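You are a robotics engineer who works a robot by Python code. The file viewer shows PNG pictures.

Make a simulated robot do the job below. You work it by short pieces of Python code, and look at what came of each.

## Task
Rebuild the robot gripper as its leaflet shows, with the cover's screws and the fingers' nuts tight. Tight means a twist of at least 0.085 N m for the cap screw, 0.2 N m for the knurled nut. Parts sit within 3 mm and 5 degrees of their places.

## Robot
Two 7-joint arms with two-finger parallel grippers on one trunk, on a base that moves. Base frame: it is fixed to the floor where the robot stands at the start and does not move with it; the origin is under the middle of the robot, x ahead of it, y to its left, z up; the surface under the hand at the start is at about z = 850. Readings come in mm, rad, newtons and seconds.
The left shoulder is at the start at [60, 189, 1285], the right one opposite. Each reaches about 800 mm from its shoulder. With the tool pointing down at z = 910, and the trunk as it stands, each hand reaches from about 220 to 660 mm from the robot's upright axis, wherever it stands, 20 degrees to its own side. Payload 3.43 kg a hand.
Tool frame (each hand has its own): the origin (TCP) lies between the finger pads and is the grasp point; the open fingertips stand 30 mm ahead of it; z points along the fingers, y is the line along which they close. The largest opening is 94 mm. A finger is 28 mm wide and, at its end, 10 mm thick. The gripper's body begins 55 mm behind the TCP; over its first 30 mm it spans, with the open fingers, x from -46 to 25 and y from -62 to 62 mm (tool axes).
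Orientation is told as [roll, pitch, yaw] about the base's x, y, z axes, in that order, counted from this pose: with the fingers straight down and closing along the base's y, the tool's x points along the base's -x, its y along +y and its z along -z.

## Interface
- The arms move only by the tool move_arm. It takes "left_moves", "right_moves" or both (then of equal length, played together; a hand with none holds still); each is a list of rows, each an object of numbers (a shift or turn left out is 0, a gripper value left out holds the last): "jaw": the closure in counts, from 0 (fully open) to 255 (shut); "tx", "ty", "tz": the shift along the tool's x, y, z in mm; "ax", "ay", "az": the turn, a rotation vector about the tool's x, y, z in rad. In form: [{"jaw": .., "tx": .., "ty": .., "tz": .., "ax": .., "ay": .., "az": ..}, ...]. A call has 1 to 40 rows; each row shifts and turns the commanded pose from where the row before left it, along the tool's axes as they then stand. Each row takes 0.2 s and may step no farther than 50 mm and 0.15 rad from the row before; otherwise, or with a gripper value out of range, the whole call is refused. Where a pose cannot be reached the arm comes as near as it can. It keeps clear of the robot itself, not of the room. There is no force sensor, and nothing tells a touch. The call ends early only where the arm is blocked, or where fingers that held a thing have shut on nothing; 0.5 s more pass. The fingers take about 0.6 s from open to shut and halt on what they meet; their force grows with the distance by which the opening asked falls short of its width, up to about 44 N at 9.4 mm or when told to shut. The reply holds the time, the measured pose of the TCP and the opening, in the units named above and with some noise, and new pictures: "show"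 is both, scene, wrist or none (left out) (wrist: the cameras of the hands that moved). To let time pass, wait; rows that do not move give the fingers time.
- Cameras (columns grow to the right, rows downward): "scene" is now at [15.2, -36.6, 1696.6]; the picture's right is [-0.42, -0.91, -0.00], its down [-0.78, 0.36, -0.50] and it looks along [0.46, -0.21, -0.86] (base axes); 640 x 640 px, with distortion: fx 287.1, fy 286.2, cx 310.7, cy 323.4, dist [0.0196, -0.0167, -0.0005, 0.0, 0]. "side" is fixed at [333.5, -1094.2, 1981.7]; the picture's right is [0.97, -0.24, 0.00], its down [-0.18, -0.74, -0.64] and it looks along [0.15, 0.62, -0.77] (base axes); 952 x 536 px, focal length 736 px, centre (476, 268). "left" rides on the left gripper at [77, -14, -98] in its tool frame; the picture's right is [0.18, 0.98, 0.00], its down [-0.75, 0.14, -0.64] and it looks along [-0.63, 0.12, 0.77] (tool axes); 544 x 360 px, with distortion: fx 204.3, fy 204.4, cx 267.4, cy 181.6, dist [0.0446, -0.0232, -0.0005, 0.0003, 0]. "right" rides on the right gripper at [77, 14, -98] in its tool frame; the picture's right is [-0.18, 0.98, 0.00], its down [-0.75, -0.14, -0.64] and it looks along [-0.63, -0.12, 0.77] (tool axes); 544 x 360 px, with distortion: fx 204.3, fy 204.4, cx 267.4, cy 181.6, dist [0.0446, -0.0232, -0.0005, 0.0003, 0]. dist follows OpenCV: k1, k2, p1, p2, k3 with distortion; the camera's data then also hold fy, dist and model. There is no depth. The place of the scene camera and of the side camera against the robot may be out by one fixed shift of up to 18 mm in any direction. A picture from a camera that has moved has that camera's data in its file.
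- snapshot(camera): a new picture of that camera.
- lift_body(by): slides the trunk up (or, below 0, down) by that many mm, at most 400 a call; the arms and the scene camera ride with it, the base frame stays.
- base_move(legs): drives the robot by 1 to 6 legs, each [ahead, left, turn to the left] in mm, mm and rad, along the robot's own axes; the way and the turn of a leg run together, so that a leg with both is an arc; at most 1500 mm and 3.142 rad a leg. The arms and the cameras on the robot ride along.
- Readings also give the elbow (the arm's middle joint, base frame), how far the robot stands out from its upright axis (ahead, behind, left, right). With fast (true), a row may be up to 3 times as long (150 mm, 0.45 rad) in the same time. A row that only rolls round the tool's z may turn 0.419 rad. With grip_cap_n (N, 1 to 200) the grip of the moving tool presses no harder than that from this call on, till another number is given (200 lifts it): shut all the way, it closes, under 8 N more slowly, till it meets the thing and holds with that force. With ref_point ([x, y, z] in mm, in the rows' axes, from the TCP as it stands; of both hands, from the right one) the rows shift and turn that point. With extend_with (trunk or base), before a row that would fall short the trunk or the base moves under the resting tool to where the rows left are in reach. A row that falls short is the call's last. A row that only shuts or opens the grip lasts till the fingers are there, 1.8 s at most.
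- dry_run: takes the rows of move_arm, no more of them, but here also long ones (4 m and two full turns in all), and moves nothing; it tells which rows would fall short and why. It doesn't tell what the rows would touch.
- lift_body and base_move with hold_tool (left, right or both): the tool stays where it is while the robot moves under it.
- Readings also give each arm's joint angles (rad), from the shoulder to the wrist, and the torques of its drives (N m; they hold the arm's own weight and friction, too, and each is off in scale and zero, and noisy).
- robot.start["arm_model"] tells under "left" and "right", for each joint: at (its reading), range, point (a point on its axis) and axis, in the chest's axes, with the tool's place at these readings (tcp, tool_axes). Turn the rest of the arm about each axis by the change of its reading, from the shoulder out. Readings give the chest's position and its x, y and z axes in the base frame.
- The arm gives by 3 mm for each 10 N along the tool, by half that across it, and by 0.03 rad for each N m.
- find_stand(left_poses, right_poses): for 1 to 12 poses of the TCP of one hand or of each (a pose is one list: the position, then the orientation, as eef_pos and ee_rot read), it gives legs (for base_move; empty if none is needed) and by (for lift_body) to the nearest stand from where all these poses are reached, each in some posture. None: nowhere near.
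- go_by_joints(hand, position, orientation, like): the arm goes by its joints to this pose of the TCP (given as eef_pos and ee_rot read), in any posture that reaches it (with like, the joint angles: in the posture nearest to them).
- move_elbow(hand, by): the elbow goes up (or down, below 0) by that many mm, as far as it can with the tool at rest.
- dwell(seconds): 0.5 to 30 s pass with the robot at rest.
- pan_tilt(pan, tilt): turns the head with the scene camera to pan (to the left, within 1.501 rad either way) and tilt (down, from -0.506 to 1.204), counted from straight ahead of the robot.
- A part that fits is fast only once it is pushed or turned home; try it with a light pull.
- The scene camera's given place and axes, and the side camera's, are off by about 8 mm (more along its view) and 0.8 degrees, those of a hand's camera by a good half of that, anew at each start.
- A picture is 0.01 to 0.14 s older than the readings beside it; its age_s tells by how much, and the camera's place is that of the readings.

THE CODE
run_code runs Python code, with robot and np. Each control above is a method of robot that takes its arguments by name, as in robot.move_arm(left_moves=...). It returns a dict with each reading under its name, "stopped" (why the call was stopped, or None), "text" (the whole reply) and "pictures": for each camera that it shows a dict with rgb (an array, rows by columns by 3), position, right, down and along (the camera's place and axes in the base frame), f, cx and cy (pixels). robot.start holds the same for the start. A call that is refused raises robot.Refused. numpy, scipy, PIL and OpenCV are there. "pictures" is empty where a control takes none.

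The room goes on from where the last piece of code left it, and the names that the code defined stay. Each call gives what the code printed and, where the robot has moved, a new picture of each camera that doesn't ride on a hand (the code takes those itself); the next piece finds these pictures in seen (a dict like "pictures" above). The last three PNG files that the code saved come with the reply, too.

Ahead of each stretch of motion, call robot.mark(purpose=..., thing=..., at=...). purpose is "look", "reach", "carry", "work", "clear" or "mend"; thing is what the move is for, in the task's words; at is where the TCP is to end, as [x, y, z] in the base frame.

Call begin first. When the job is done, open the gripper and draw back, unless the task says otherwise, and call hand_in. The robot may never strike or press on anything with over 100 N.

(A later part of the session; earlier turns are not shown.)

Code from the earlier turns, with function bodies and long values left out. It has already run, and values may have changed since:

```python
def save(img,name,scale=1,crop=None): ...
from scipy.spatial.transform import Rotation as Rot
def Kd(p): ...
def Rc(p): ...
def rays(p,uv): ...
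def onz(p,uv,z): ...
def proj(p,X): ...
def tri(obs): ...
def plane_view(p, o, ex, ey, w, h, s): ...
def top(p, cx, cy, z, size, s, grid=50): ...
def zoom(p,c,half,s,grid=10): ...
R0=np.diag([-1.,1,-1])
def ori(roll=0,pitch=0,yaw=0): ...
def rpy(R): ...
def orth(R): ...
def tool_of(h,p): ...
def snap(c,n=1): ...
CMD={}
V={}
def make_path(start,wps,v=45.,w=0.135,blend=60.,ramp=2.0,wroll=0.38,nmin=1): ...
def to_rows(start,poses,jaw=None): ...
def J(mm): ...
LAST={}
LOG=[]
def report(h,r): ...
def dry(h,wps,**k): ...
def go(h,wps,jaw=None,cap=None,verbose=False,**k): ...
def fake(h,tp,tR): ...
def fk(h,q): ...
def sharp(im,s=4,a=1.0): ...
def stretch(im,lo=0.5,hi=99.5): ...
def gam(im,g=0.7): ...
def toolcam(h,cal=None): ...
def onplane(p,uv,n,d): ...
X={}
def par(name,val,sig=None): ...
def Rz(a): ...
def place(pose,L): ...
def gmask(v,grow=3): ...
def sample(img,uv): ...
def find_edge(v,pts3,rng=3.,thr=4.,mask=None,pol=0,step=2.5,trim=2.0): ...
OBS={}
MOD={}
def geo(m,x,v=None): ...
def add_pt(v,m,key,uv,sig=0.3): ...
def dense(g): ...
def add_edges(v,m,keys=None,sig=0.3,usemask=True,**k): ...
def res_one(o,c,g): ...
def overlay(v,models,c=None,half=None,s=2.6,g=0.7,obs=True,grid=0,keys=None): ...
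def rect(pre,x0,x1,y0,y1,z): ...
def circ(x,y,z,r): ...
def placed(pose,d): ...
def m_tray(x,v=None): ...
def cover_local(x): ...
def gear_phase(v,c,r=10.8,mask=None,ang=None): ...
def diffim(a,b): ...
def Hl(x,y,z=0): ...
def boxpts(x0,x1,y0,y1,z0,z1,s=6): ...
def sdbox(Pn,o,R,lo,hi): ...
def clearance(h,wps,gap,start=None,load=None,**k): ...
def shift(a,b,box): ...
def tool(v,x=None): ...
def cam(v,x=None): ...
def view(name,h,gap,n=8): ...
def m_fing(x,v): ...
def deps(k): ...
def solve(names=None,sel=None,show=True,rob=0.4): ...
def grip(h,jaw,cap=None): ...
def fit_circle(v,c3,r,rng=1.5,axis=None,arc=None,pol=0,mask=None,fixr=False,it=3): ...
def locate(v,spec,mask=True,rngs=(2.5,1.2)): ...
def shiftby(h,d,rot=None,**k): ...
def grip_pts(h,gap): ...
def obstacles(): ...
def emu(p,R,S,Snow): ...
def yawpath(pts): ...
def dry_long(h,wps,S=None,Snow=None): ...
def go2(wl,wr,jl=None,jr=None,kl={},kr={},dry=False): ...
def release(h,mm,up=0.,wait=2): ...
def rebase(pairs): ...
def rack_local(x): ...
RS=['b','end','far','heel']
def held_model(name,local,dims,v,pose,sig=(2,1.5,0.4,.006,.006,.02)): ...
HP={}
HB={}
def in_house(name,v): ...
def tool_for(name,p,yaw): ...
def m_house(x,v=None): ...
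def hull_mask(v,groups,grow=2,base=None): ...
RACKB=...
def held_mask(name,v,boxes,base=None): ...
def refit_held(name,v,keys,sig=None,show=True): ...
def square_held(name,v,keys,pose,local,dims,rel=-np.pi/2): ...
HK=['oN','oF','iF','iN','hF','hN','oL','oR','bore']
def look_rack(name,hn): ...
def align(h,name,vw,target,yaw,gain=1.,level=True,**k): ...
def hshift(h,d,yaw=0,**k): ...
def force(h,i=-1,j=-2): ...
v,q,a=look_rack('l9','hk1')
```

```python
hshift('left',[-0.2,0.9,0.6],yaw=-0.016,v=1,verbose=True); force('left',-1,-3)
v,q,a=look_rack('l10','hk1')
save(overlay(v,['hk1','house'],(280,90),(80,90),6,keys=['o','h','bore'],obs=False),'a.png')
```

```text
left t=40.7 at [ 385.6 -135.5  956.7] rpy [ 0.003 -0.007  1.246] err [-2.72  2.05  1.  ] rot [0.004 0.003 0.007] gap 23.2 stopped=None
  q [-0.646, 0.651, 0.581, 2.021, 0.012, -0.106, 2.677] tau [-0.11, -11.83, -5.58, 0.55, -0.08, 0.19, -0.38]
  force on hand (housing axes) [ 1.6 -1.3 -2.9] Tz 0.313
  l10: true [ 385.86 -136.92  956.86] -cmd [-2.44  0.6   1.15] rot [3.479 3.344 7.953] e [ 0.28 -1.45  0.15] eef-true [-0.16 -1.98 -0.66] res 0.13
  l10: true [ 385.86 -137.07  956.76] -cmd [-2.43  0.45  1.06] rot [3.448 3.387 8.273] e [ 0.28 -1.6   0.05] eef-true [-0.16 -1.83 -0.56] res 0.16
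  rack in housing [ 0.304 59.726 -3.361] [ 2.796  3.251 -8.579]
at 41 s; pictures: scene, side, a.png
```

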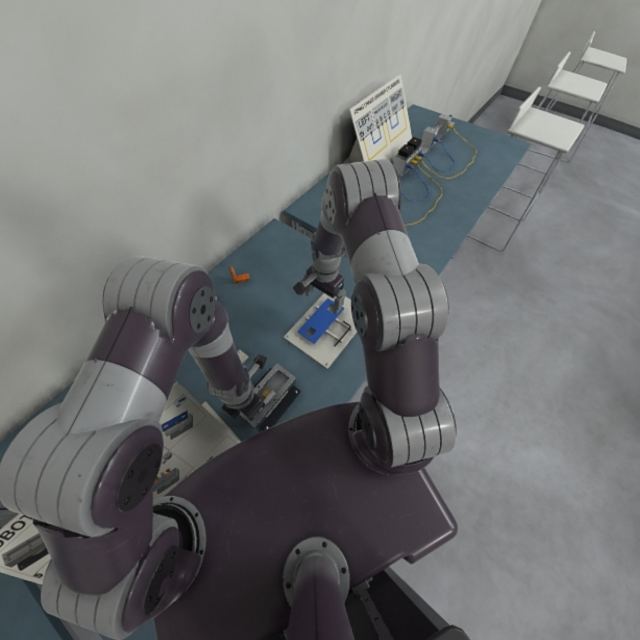

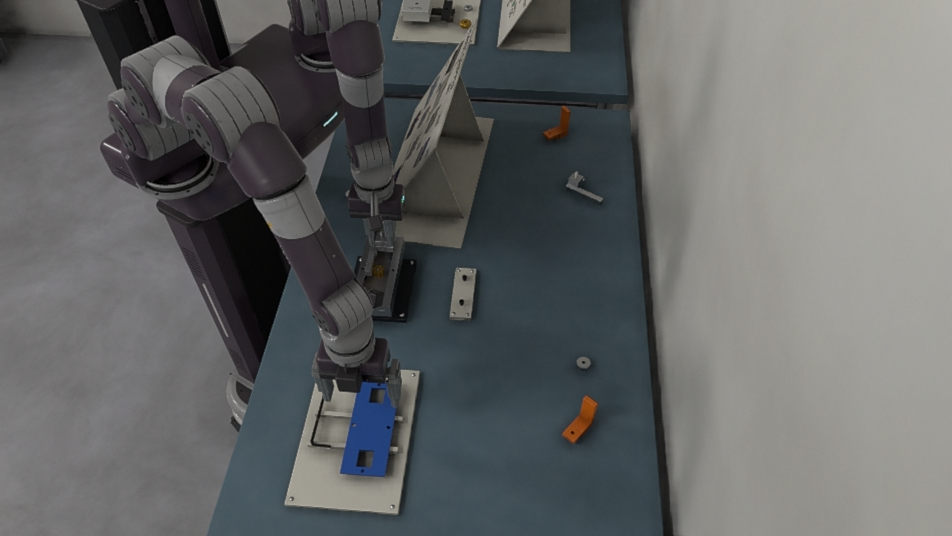

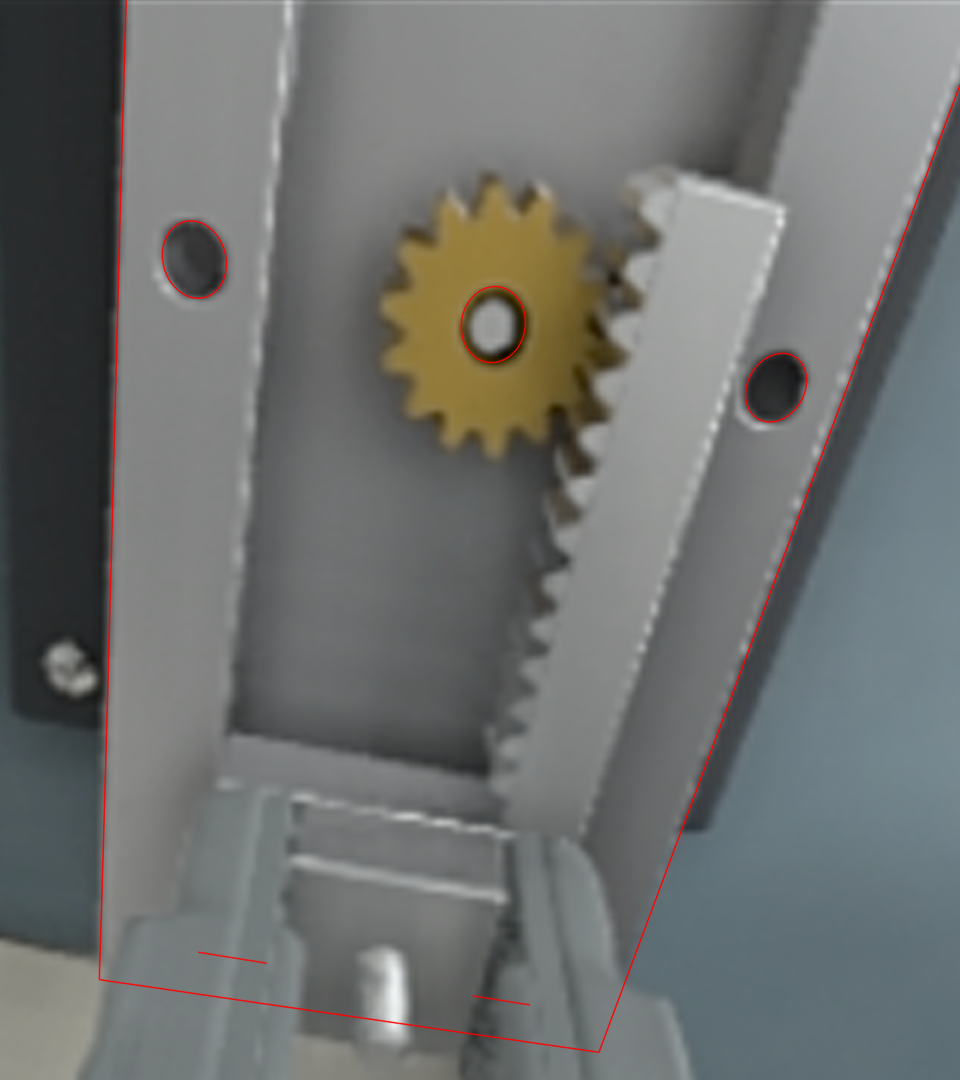

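```python
hshift('left',[-0.1,0.1,-12.2],yaw=0.008,v=3.5,verbose=True); force('left',-1,-4)
v,q,a=look_rack('l11','hk1')
save(overlay(v,['hk1','house'],(280,90),(80,90),6,keys=['o','h','bore'],obs=False),'a.png')
```

```text
left t=41.7 at [ 385.7 -136.   946.9] rpy [ 0.002 -0.005  1.248] err [-2.53  1.41  3.43] rot [0.002 0.003 0.001] gap 23.2 stopped=None
  q [-0.646, 0.684, 0.593, 1.995, 0.003, -0.129, 2.684] tau [0.06, -11.01, -5.43, 0.32, -0.13, 0.02, 0.09]
  force on hand (housing axes) [ 3.3 -0.   0.5] Tz -0.106
  l11: true [ 385.95 -136.4   946.28] -cmd [-2.28  0.99  2.78] rot [1.837 2.913 1.296] e [ 0.25 -0.42 -0.65] eef-true [-1.95 -0.7  -0.68] res 0.19
  l11: true [ 385.97 -136.47  946.27] -cmd [-2.26  0.93  2.76] rot [1.793 3.025 1.32 ] e [ 0.27 -0.49 -0.67] eef-true [-1.97 -0.63 -0.67] res 0.21
  rack in housing [  0.257  60.268 -13.852] [ 1.361  2.372 -7.534]
at 42 s; pictures: scene, side, a.png
```

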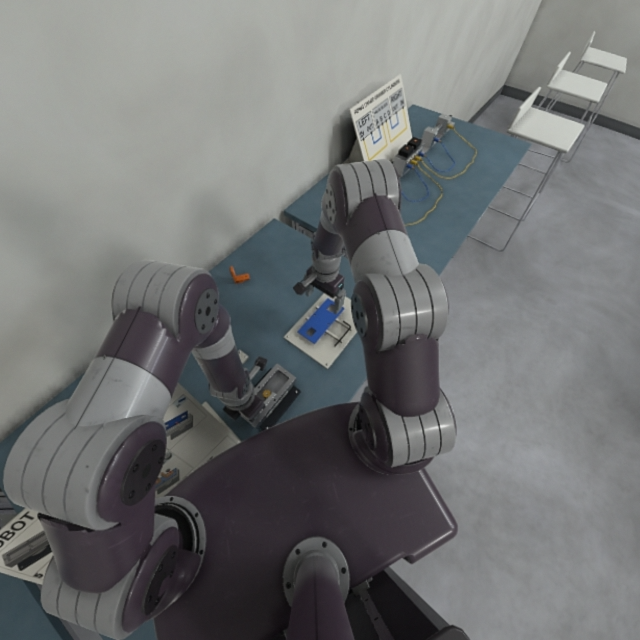

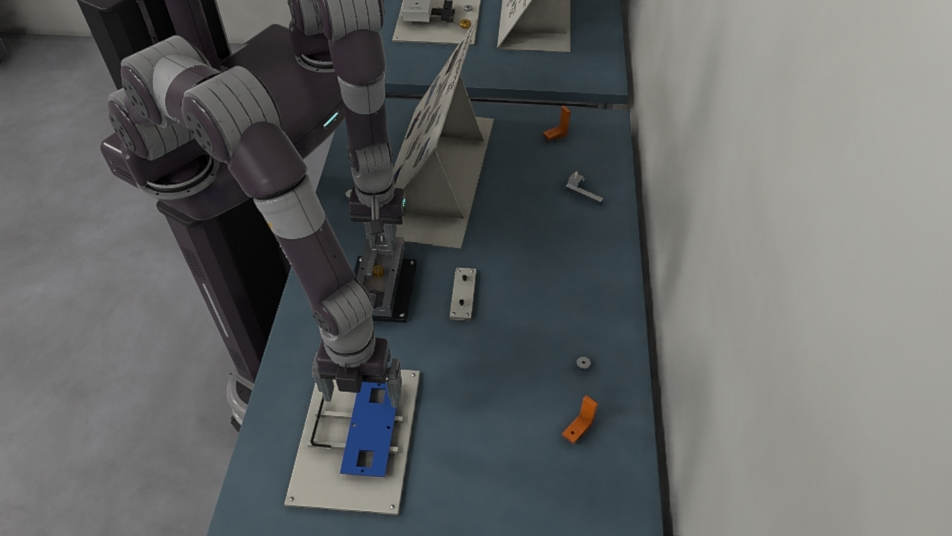

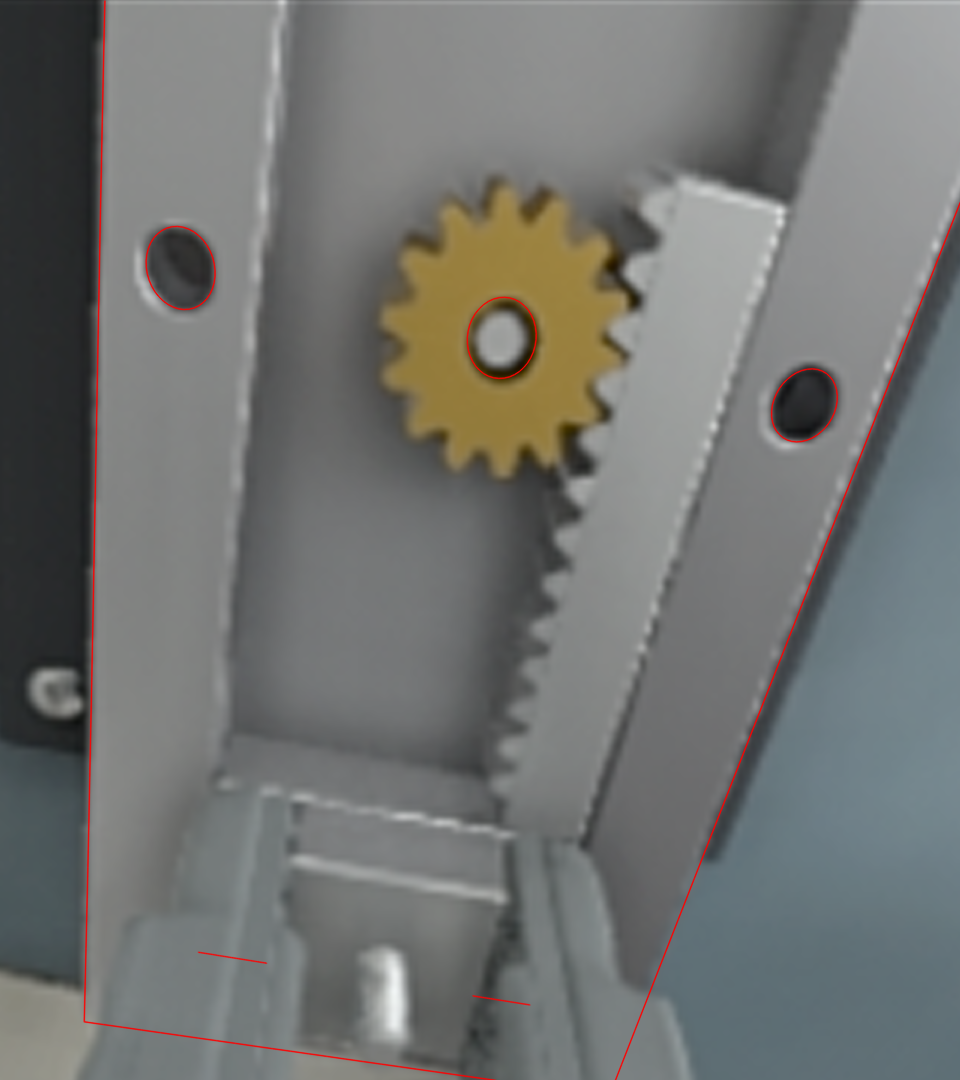

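```python
robot.mark(purpose='clear',thing='first rack',at=Hl(0,60,80).tolist())
release('left',42,1.5,1)
v=view('l12','left',42)
par('KL',list(Hl(0.2,60.2,-13.7))+[X['H'][3]-0.005],[1,1,0.3,0.01]); MOD['rackL']=(lambda x,v=None:placed(x['KL'],rack_local(x)),['KL','Kd'])
K=X['K2']; R=ori(0,0,K[3]+np.pi/2-0.004); p0=CMD['left'][0]
wps=[(p0+[0,0,50],CMD['left'][1],18),(Hl(30,15,98),ori(0,0,1.35),35),([545,-240,1010],ori(0,0,1.7)),([K[0]-8,K[1]-10,965],R),([K[0]+1.7,K[1]-1.5,936],R,15)]
kw=dict(v=45,blend=[12,40,80,15]); cl=clearance('left',wps,42,**kw); txt=dry('left',wps,**kw); print(cl,txt)
if cl['leaflet']>15 and cl['wall']>15 and 'every' in txt and LAST['r']['left_finger_gap']>35:
    robot.mark(purpose='reach',thing='second rack',at=[K[0],K[1],896])
    go('left',wps,verbose=True,**kw)
    v=view('l13','left',42)
    save(overlay(v,['rack2'],obs=False),'a.png')
save(overlay('l12',['rackL','house'],(280,90),(80,90),6,keys=['o','h','bore','b'],obs=False),'b.png')
```

```text
left t=42.3 at [ 386.7 -136.3  945.7] rpy [ 0.001 -0.007  1.249] err [-1.56  1.13  0.73] rot [0.003 0.001 0.002] gap 42.2 stopped=None
{'housing': 2.9, 'tray': 211.3, 'leaflet': 24.8, 'table': 56.0, 'leafback': 78.8, 'wall': 17.2} every row is in reach
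left t=47.4 at [822.1  -1.8 936.9] rpy [ 0.004 -0.007  2.312] err [-3.79  3.89  0.9 ] rot [0.003 0.007 0.004] gap 42.2 stopped=None
  q [0.534, 1.168, 0.204, 1.183, 0.002, 0.592, 2.573] tau [0.01, -17.36, -9.08, -3.68, -0.07, -0.07, 0.0]
at 47 s; pictures: scene, side, a.png, b.png
```

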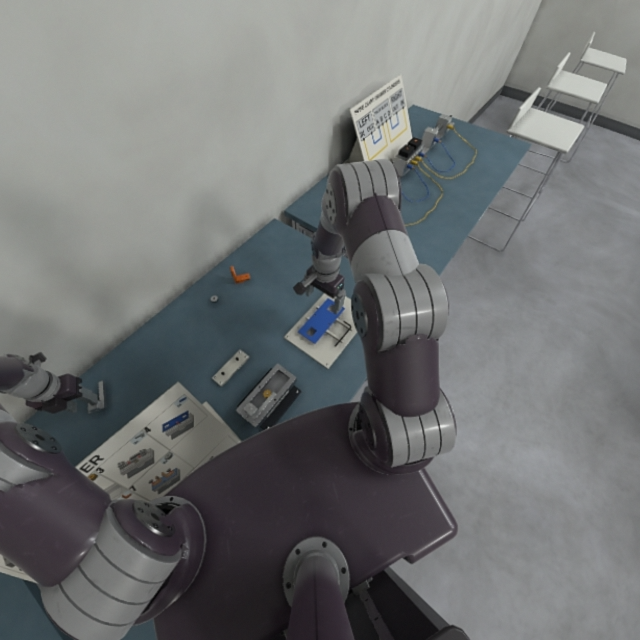

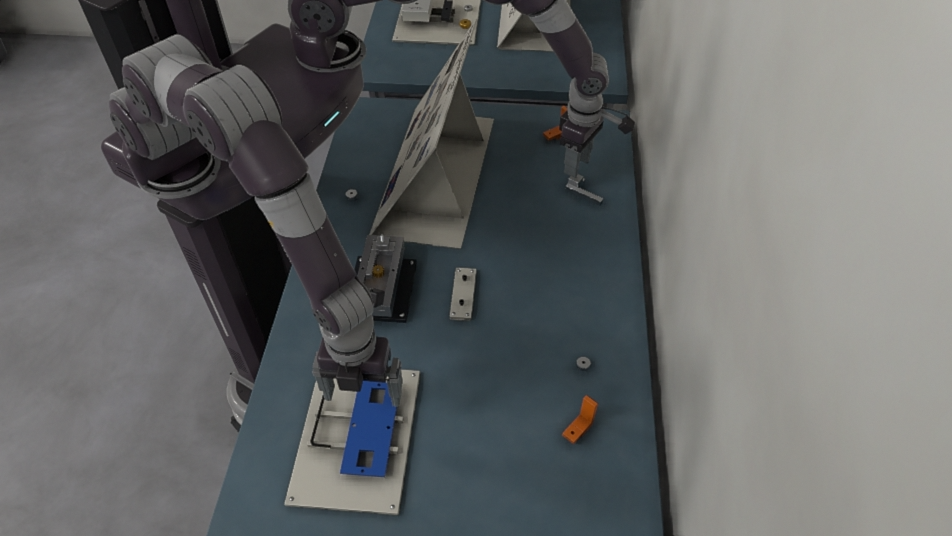

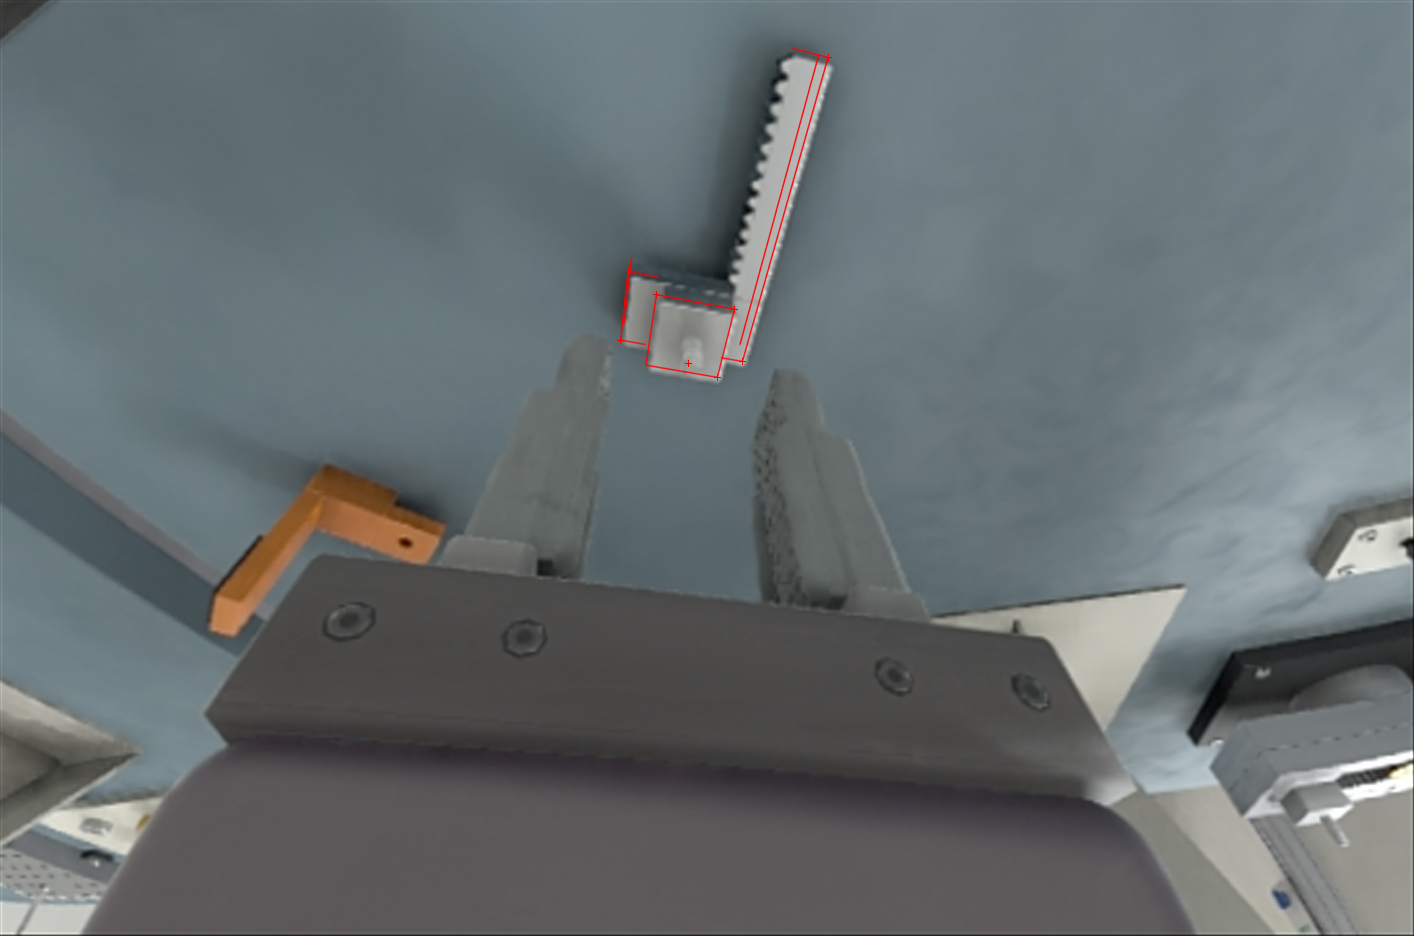

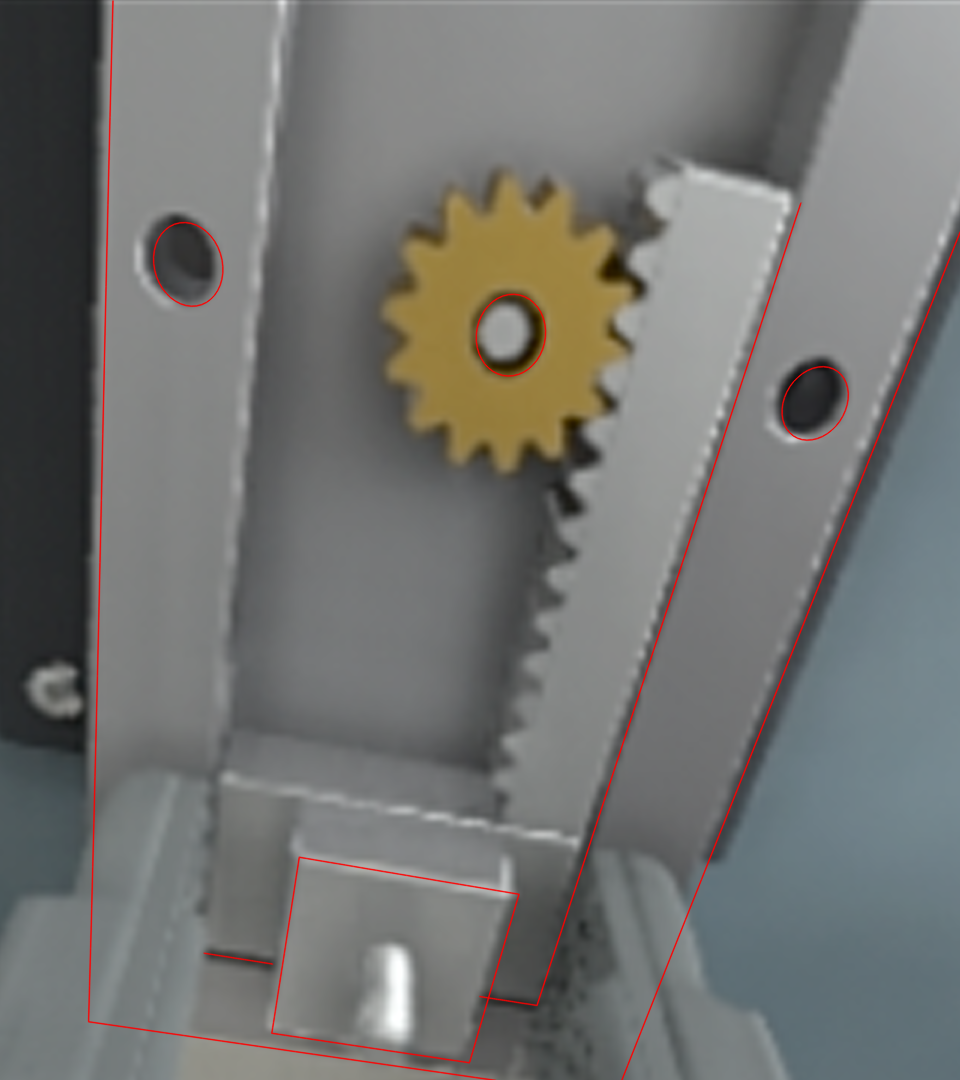

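```python
tp,tR=locate('l13',{'rack2':RS},rngs=(4,2,1.2)); solve(['K2','e_l13'],show=True); tp,tR=tool('l13')
def goto_rel(h,vw,p,R,**k):
    tp,tR=tool(vw); return shiftby(h,np.array(p)-tp,Rot.from_matrix(R@tR.T).as_rotvec(),**k)
K=X['K2']; goto_rel('left','l13',[K[0],K[1],896],ori(0,0,K[3]+np.pi/2),v=14)
v=view('l14','left',42); tp,tR=locate(v,{'rack2':RS},rngs=(4,2,1.2)); rel=tR.T@(K[:3]-tp); print('rack in tool',rel,rpy(tR)[2]-np.pi/2-K[3])
save(overlay(v,['rack2'],(260,110),(100,100),5),'a.png')
```

```text
l13: true [824.01  -1.96 936.2 ] -cmd [-1.92  3.74  0.2 ] rot [2.667 6.79  4.549] e [ 1.87 -0.15 -0.7 ] eef-true [-2.11 -2.74 -1.4 ] res 0.10
K2 [824.1993  -4.243  850.0008   0.7412] +- [0.07  0.094 0.101 0.001]
e_l13 [ 1.8413 -0.1857 -0.6639  0.     -0.0007  0.0004] +- [0.149 0.155 0.247 0.001 0.001 0.001]
median |res| {'l3': 0.5, 'side0': 0.21, 'r2': 0.35, 'l4': 0.16, 'l5': 0.11, 'l6': 0.1, 'l13': 0.1}
bad [(('side0', 'rack2', 'cEnd'), -0.5)]
left t=48.8 at [823.4  -4.8 896.3] rpy [0.003 0.002 2.313] err [-2.77  3.19  0.5 ] rot [-0.001  0.008  0.005] gap 42.2 stopped=None
  l14: true [823.26  -4.83 895.78] -cmd [-2.89  3.12  0.02] rot [-0.895  7.592  5.621] e [-0.12 -0.07 -0.49] eef-true [-1.56 -2.77 -0.58] res 0.19
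rack in tool [ 0.106 -1.223 45.779] 0.0011067114099192477
at 49 s; pictures: scene, side, a.png
```

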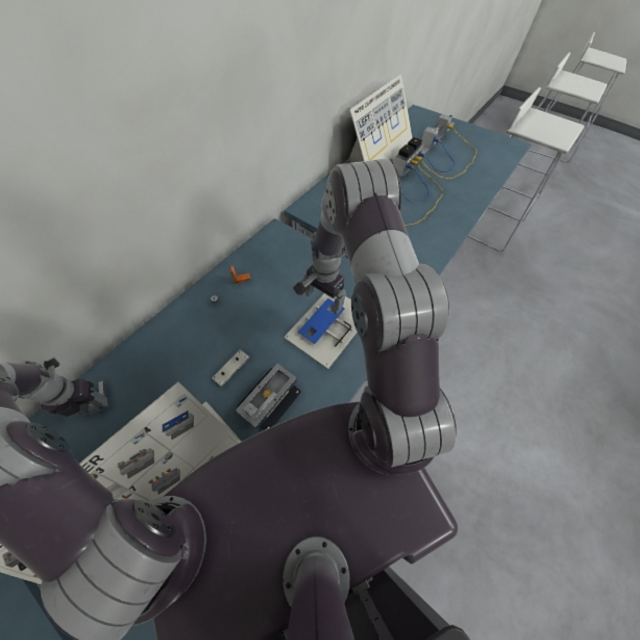

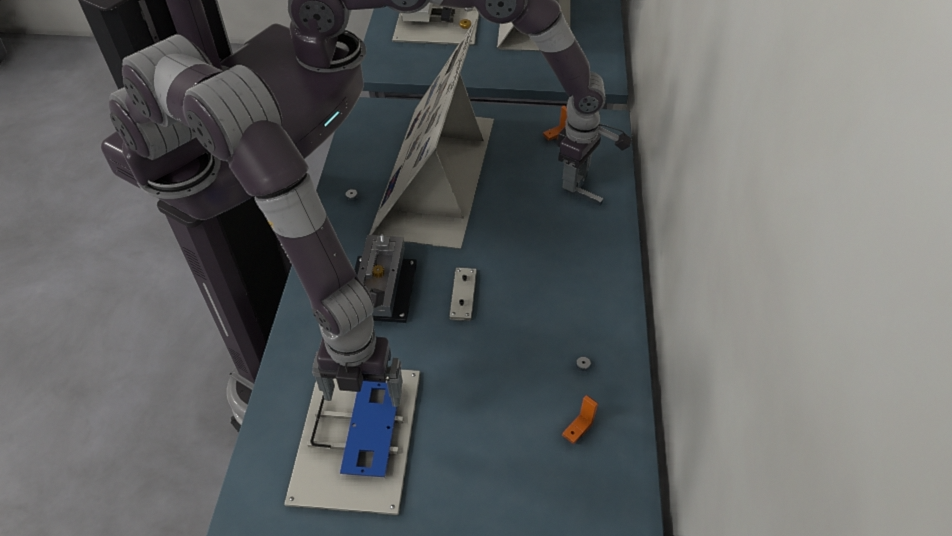

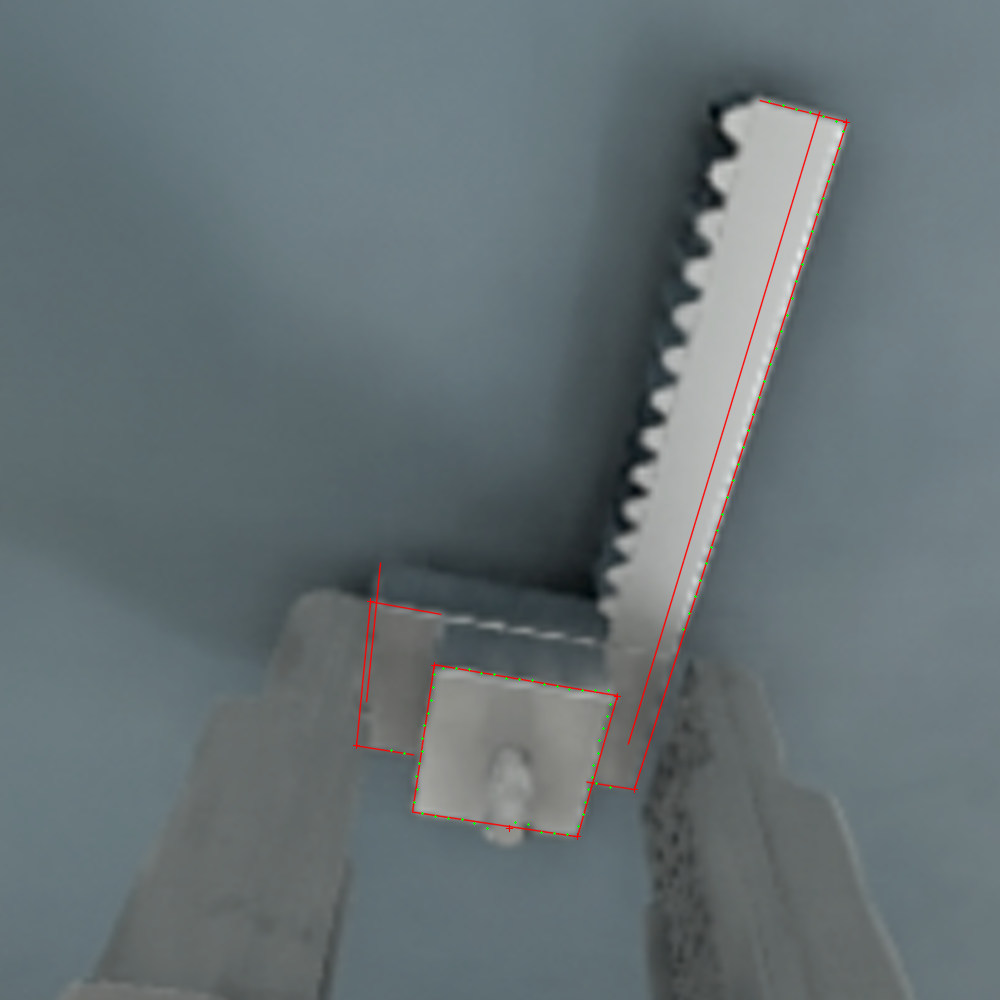

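```python
gp=grip('left',255,40)
v=view('l15','left',gp); t14,R14=tool('l14'); X['e_l15']=np.r_[t14-V[v]['tp'],Rot.from_matrix(R14@V[v]['tR'].T).as_rotvec()]
square_held('hk2',v,['bR','back','end'],X['K2'],rack_local,['Kd']); print(X['hk2'],X['hk1'])
for k in [k for k in OBS if k[1]=='hk2']: del OBS[k]
YH=X['H'][3]; tp,R=tool_for('hk2',Hl(0,-59.5,6),YH+np.pi-0.003); tp=tp+[2.3,-1,-0.5]; R=Rot.from_rotvec([-.001,-.004,-.004]).as_matrix()@R; p0=CMD['left'][0]
wps=[(p0+[-12,-8,40],ori(0,0,2.1)),([690,-135,985],ori(0,0,0.9)),([520,-275,1005],ori(0,0,-0.5)),(Hl(15,-62,90),ori(0,0,-1.75)),(tp+[0,0,18],R,20),(tp,R,8)]
kw=dict(v=42,w=0.146,blend=[25,60,80,25,8]); cl=clearance('left',wps,gp,**kw); txt=dry('left',wps,**kw); print(cl,txt,len(make_path(CMD['left'],wps,**kw)))
if 20<gp<25 and cl['leaflet']>15 and 'every' in txt:
    robot.mark(purpose='carry',thing='second rack',at=Hl(0,-60,33).tolist())
    go('left',wps,verbose=True,**kw)
    v,q,a=look_rack('l16','hk2')
    save(overlay(v,['hk2','house','rackL'],(280,100),(110,100),5,keys=['o','i','h','bore','back','end','bR']),'a.png')
```

```text
left t=49.4 at [823.1  -4.6 896.1] rpy [0.005 0.002 2.313] err [-3.02  3.4   0.36] rot [-0.002  0.009  0.005] gap 23.5 stopped=None
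[ 0.413  0.016 45.856  0.    -0.003  0.   ] [ 0.289  0.028 46.476  0.     0.004  0.001]
{'housing': 21.2, 'tray': 131.1, 'leaflet': 73.9, 'table': 18.2, 'leafback': 85.3, 'wall': 17.8} every row is in reach 33
left t=57.0 at [ 348.5 -250.2  965.8] rpy [-0.002  0.003 -1.886] err [-2.05  1.56  0.78] rot [0.002 0.006 0.007] gap 23.5 stopped=None
  q [-0.782, 0.787, 0.435, 1.677, -0.002, 0.244, -0.307] tau [0.21, -14.35, -8.3, -2.3, -0.11, 0.01, 0.06]
  l16: true [ 349.23 -250.7   965.45] -cmd [-1.3   1.03  0.45] rot [1.354 5.477 6.786] e [ 0.75 -0.54 -0.33] eef-true [-0.33 -0.2   1.15] res 0.16
  l16: true [ 349.22 -250.78  965.41] -cmd [-1.31  0.95  0.41] rot [1.29  5.514 6.689] e [ 0.74 -0.61 -0.37] eef-true [-0.32 -0.12  1.19] res 0.15
  rack in housing [  0.888 -59.247   5.909] [   0.194   -1.529 3141.281]
at 57 s; pictures: scene, side, a.png
```

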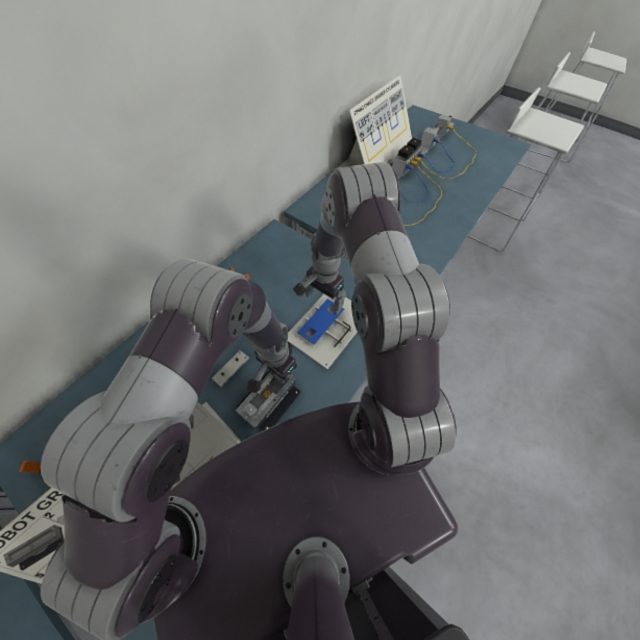

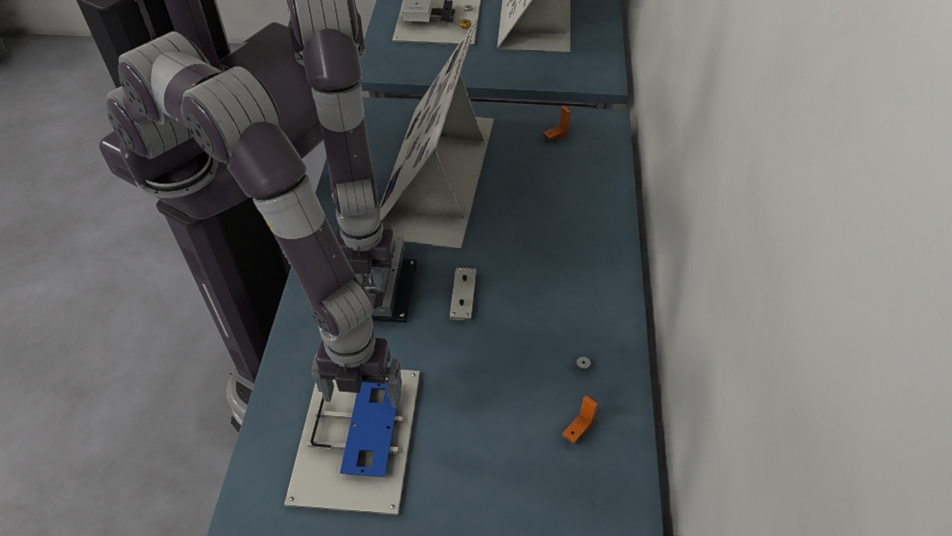

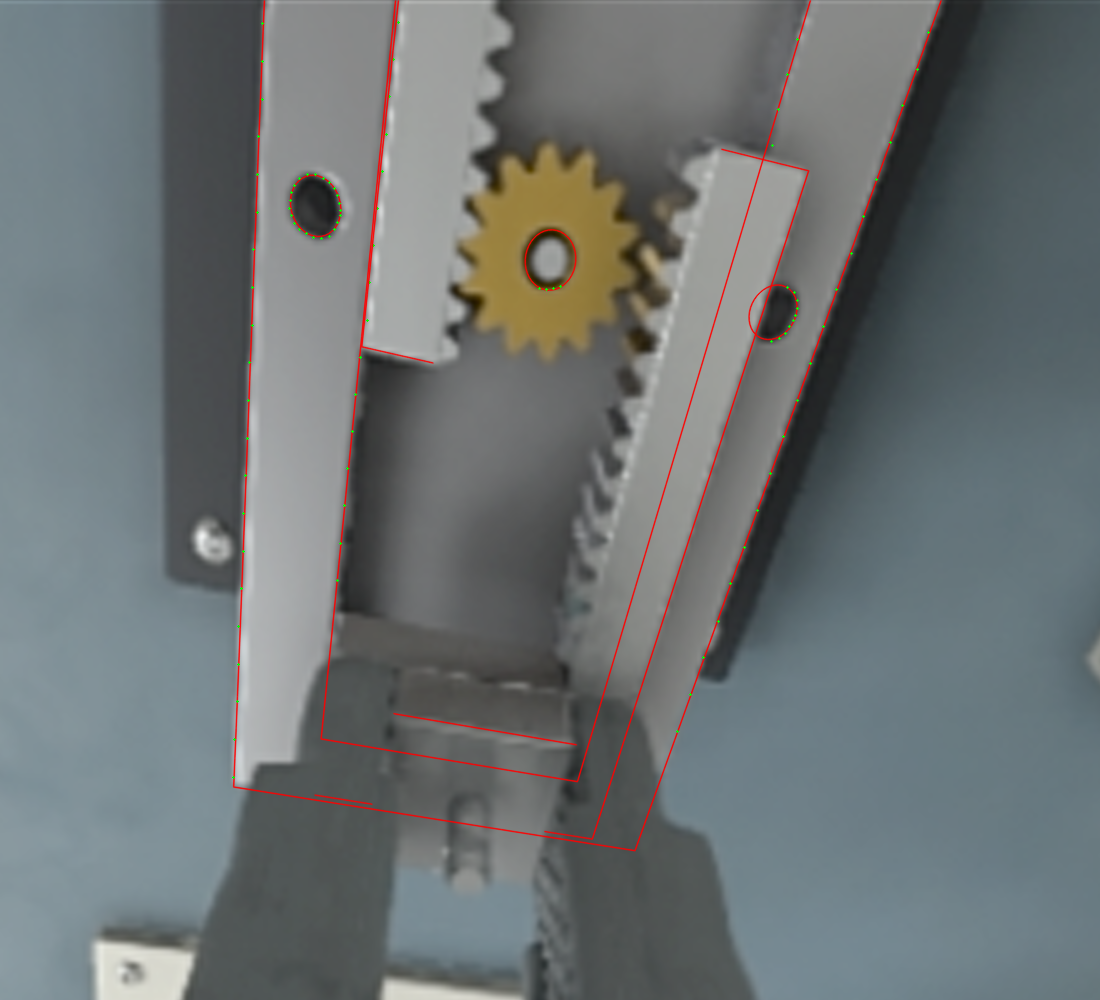

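```python
align('left','hk2','l16',[-0.1,-59.8,1.5],np.pi-0.003,level=False,v=2,verbose=True)
v,q,a=look_rack('l17','hk2')
ey=((np.pi-0.003-a[2])+np.pi)%(2*np.pi)-np.pi
if abs(q[0]+0.1)<0.6 and abs(q[1]+59.8)<0.8:
    hshift('left',[-0.1-q[0],-59.8-q[1],-3.5-q[2]],yaw=ey,v=2.2,verbose=True); force('left')
    v,q,a=look_rack('l18','hk2')
save(overlay(v,['hk2','house'],(280,90),(80,90),6,keys=['o','h','bore'],obs=False),'a.png')
```

```text
left t=58.2 at [ 346.8 -250.4  961.9] rpy [-0.002  0.003 -1.893] err [-2.57  1.55  1.33] rot [0.003 0.006 0.002] gap 23.5 stopped=None
  q [-0.785, 0.801, 0.435, 1.667, 0.0, 0.241, -0.312] tau [0.06, -14.59, -8.19, -1.99, -0.02, -0.05, 0.01]
  l17: true [ 348.   -250.91  961.34] -cmd [-1.41  1.03  0.75] rot [2.064 5.663 1.756] e [ 1.17 -0.52 -0.58] eef-true [-1.4  -0.59 -0.34] res 0.25
  l17: true [ 348.03 -251.01  961.33] -cmd [-1.38  0.94  0.74] rot [2.112 5.73  1.217] e [ 1.19 -0.62 -0.59] eef-true [-1.43 -0.49 -0.33] res 0.21
  rack in housing [ -0.187 -59.806   1.829] [  -0.485   -1.992 3133.119]
left t=59.2 at [ 347.7 -250.4  959.1] rpy [-0.006  0.003 -1.894] err [-1.78  1.53  3.89] rot [ 0.004  0.01  -0.004] gap 23.5 stopped=None
  q [-0.784, 0.81, 0.436, 1.66, 0.016, 0.239, -0.33] tau [-0.52, -12.31, -6.99, -2.0, 0.03, -0.2, 0.07]
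  force on hand (housing axes) [1.  2.2 7. ] Tz -0.051
  l18: true [ 348.05 -251.03  959.  ] -cmd [-1.45  0.93  3.74] rot [ 3.71   9.587 -4.114] e [ 0.33 -0.59 -0.15] eef-true [-0.45  0.23 -0.7 ] res 0.16
  l18: true [ 348.05 -251.1   959.03] -cmd [-1.45  0.87  3.77] rot [ 3.707  9.626 -4.254] e [ 0.33 -0.66 -0.12] eef-true [-0.45  0.3  -0.73] res 0.15
  rack in housing [ -0.333 -59.871  -0.467] [  -0.783   -6.193 3133.123]
at 59 s; pictures: scene, side, a.png
```

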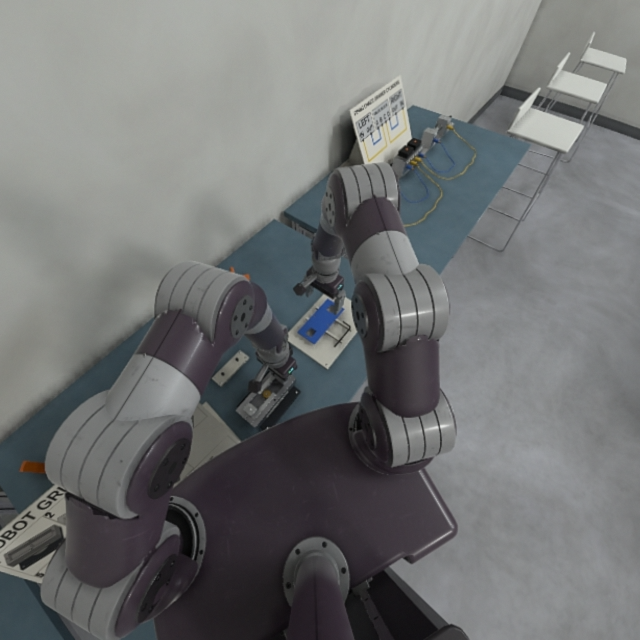

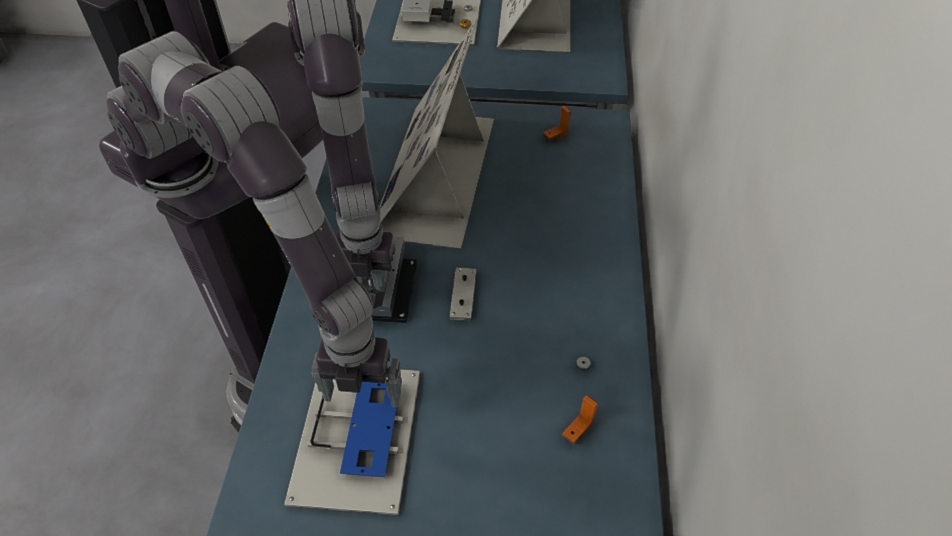

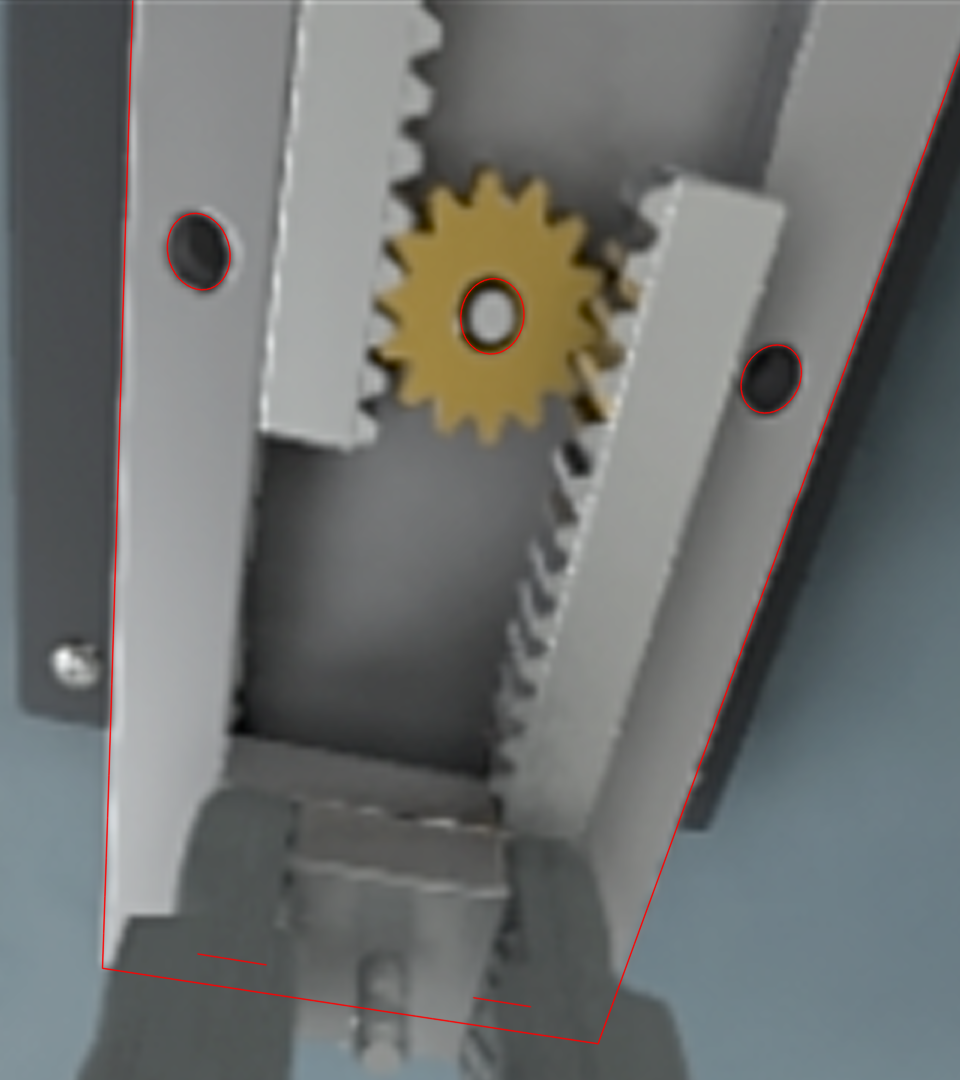

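```python
hshift('left',[0.65,0,1.2],yaw=0.002,v=1,verbose=True); force('left',-1,-3)
v,q,a=look_rack('l19','hk2')
```

```text
left t=60.1 at [ 347.2 -251.8  957.8] rpy [ 0.003  0.002 -1.885] err [-2.94  0.37  1.35] rot [-0.001  0.001  0.003] gap 23.5 stopped=None
  q [-0.789, 0.813, 0.438, 1.66, -0.024, 0.23, -0.278] tau [-0.27, -14.33, -8.35, -2.49, 0.0, 0.01, 0.0]
  force on hand (housing axes) [0.2 2.  1. ] Tz 0.009
  l19: true [ 348.11 -251.3   957.13] -cmd [-2.01  0.86  0.67] rot [-0.89   0.894  2.372] e [ 0.93  0.49 -0.69] eef-true [-1.11 -1.2  -0.43] res 0.18
  l19: true [ 348.11 -251.33  957.09] -cmd [-2.    0.84  0.63] rot [-0.912  0.902  2.381] e [ 0.94  0.46 -0.72] eef-true [-1.11 -1.17 -0.39] res 0.17
  rack in housing [  0.242 -60.149  -2.409] [    0.836     3.538 -3141.423]
at 60 s; pictures: scene, side
```

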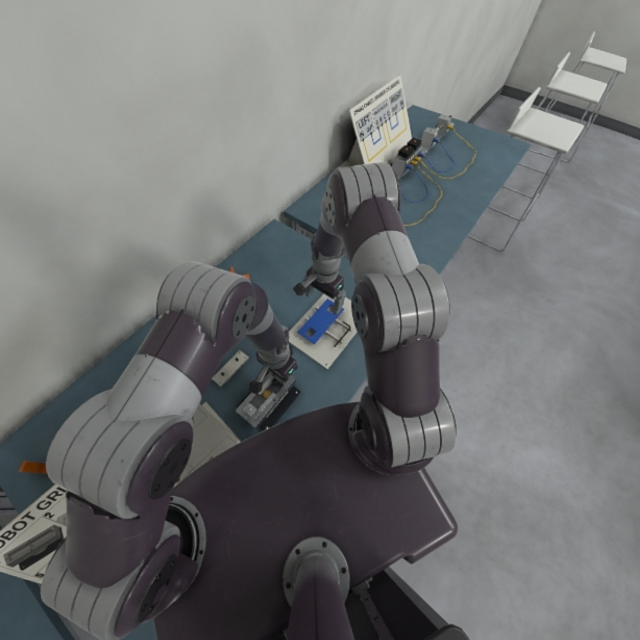

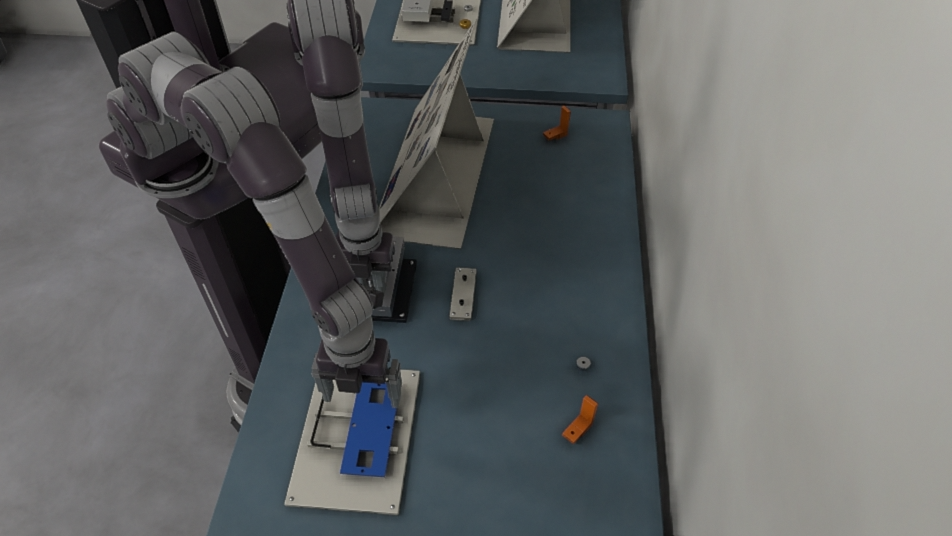

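```python
hshift('left',[-0.1,0.2,-13.0],v=3.5,verbose=True); force('left',-1,-2)
v,q,a=look_rack('l20','hk2')
save(overlay(v,['hk2','house','rackL'],(280,90),(80,90),6,keys=['o','h','bore','end'],obs=False),'a.png')
```

```text
left t=61.4 at [ 348.  -250.8  944.7] rpy [ 0.005  0.002 -1.885] err [-2.07  1.15  1.23] rot [-0.001 -0.001  0.003] gap 23.5 stopped=None
  q [-0.787, 0.845, 0.445, 1.637, -0.024, 0.213, -0.279] tau [0.96, -13.1, -6.9, -1.72, -0.12, -0.12, -0.02]
  force on hand (housing axes) [-2.6 -2.5  3.7] Tz 0.018
  l20: true [ 348.27 -251.47  945.31] -cmd [-1.81  0.47  1.85] rot [-0.658 -1.344  2.709] e [ 0.25 -0.68  0.62] eef-true [-1.17 -0.83  0.39] res 0.17
  l20: true [ 348.31 -251.54  945.23] -cmd [-1.77  0.41  1.77] rot [-0.736 -1.219  2.797] e [ 0.29 -0.74  0.54] eef-true [-1.21 -0.76  0.47] res 0.15
  rack in housing [  0.581 -60.246 -14.268] [    0.01      5.499 -3141.011]
at 61 s; pictures: scene, side, a.png
```

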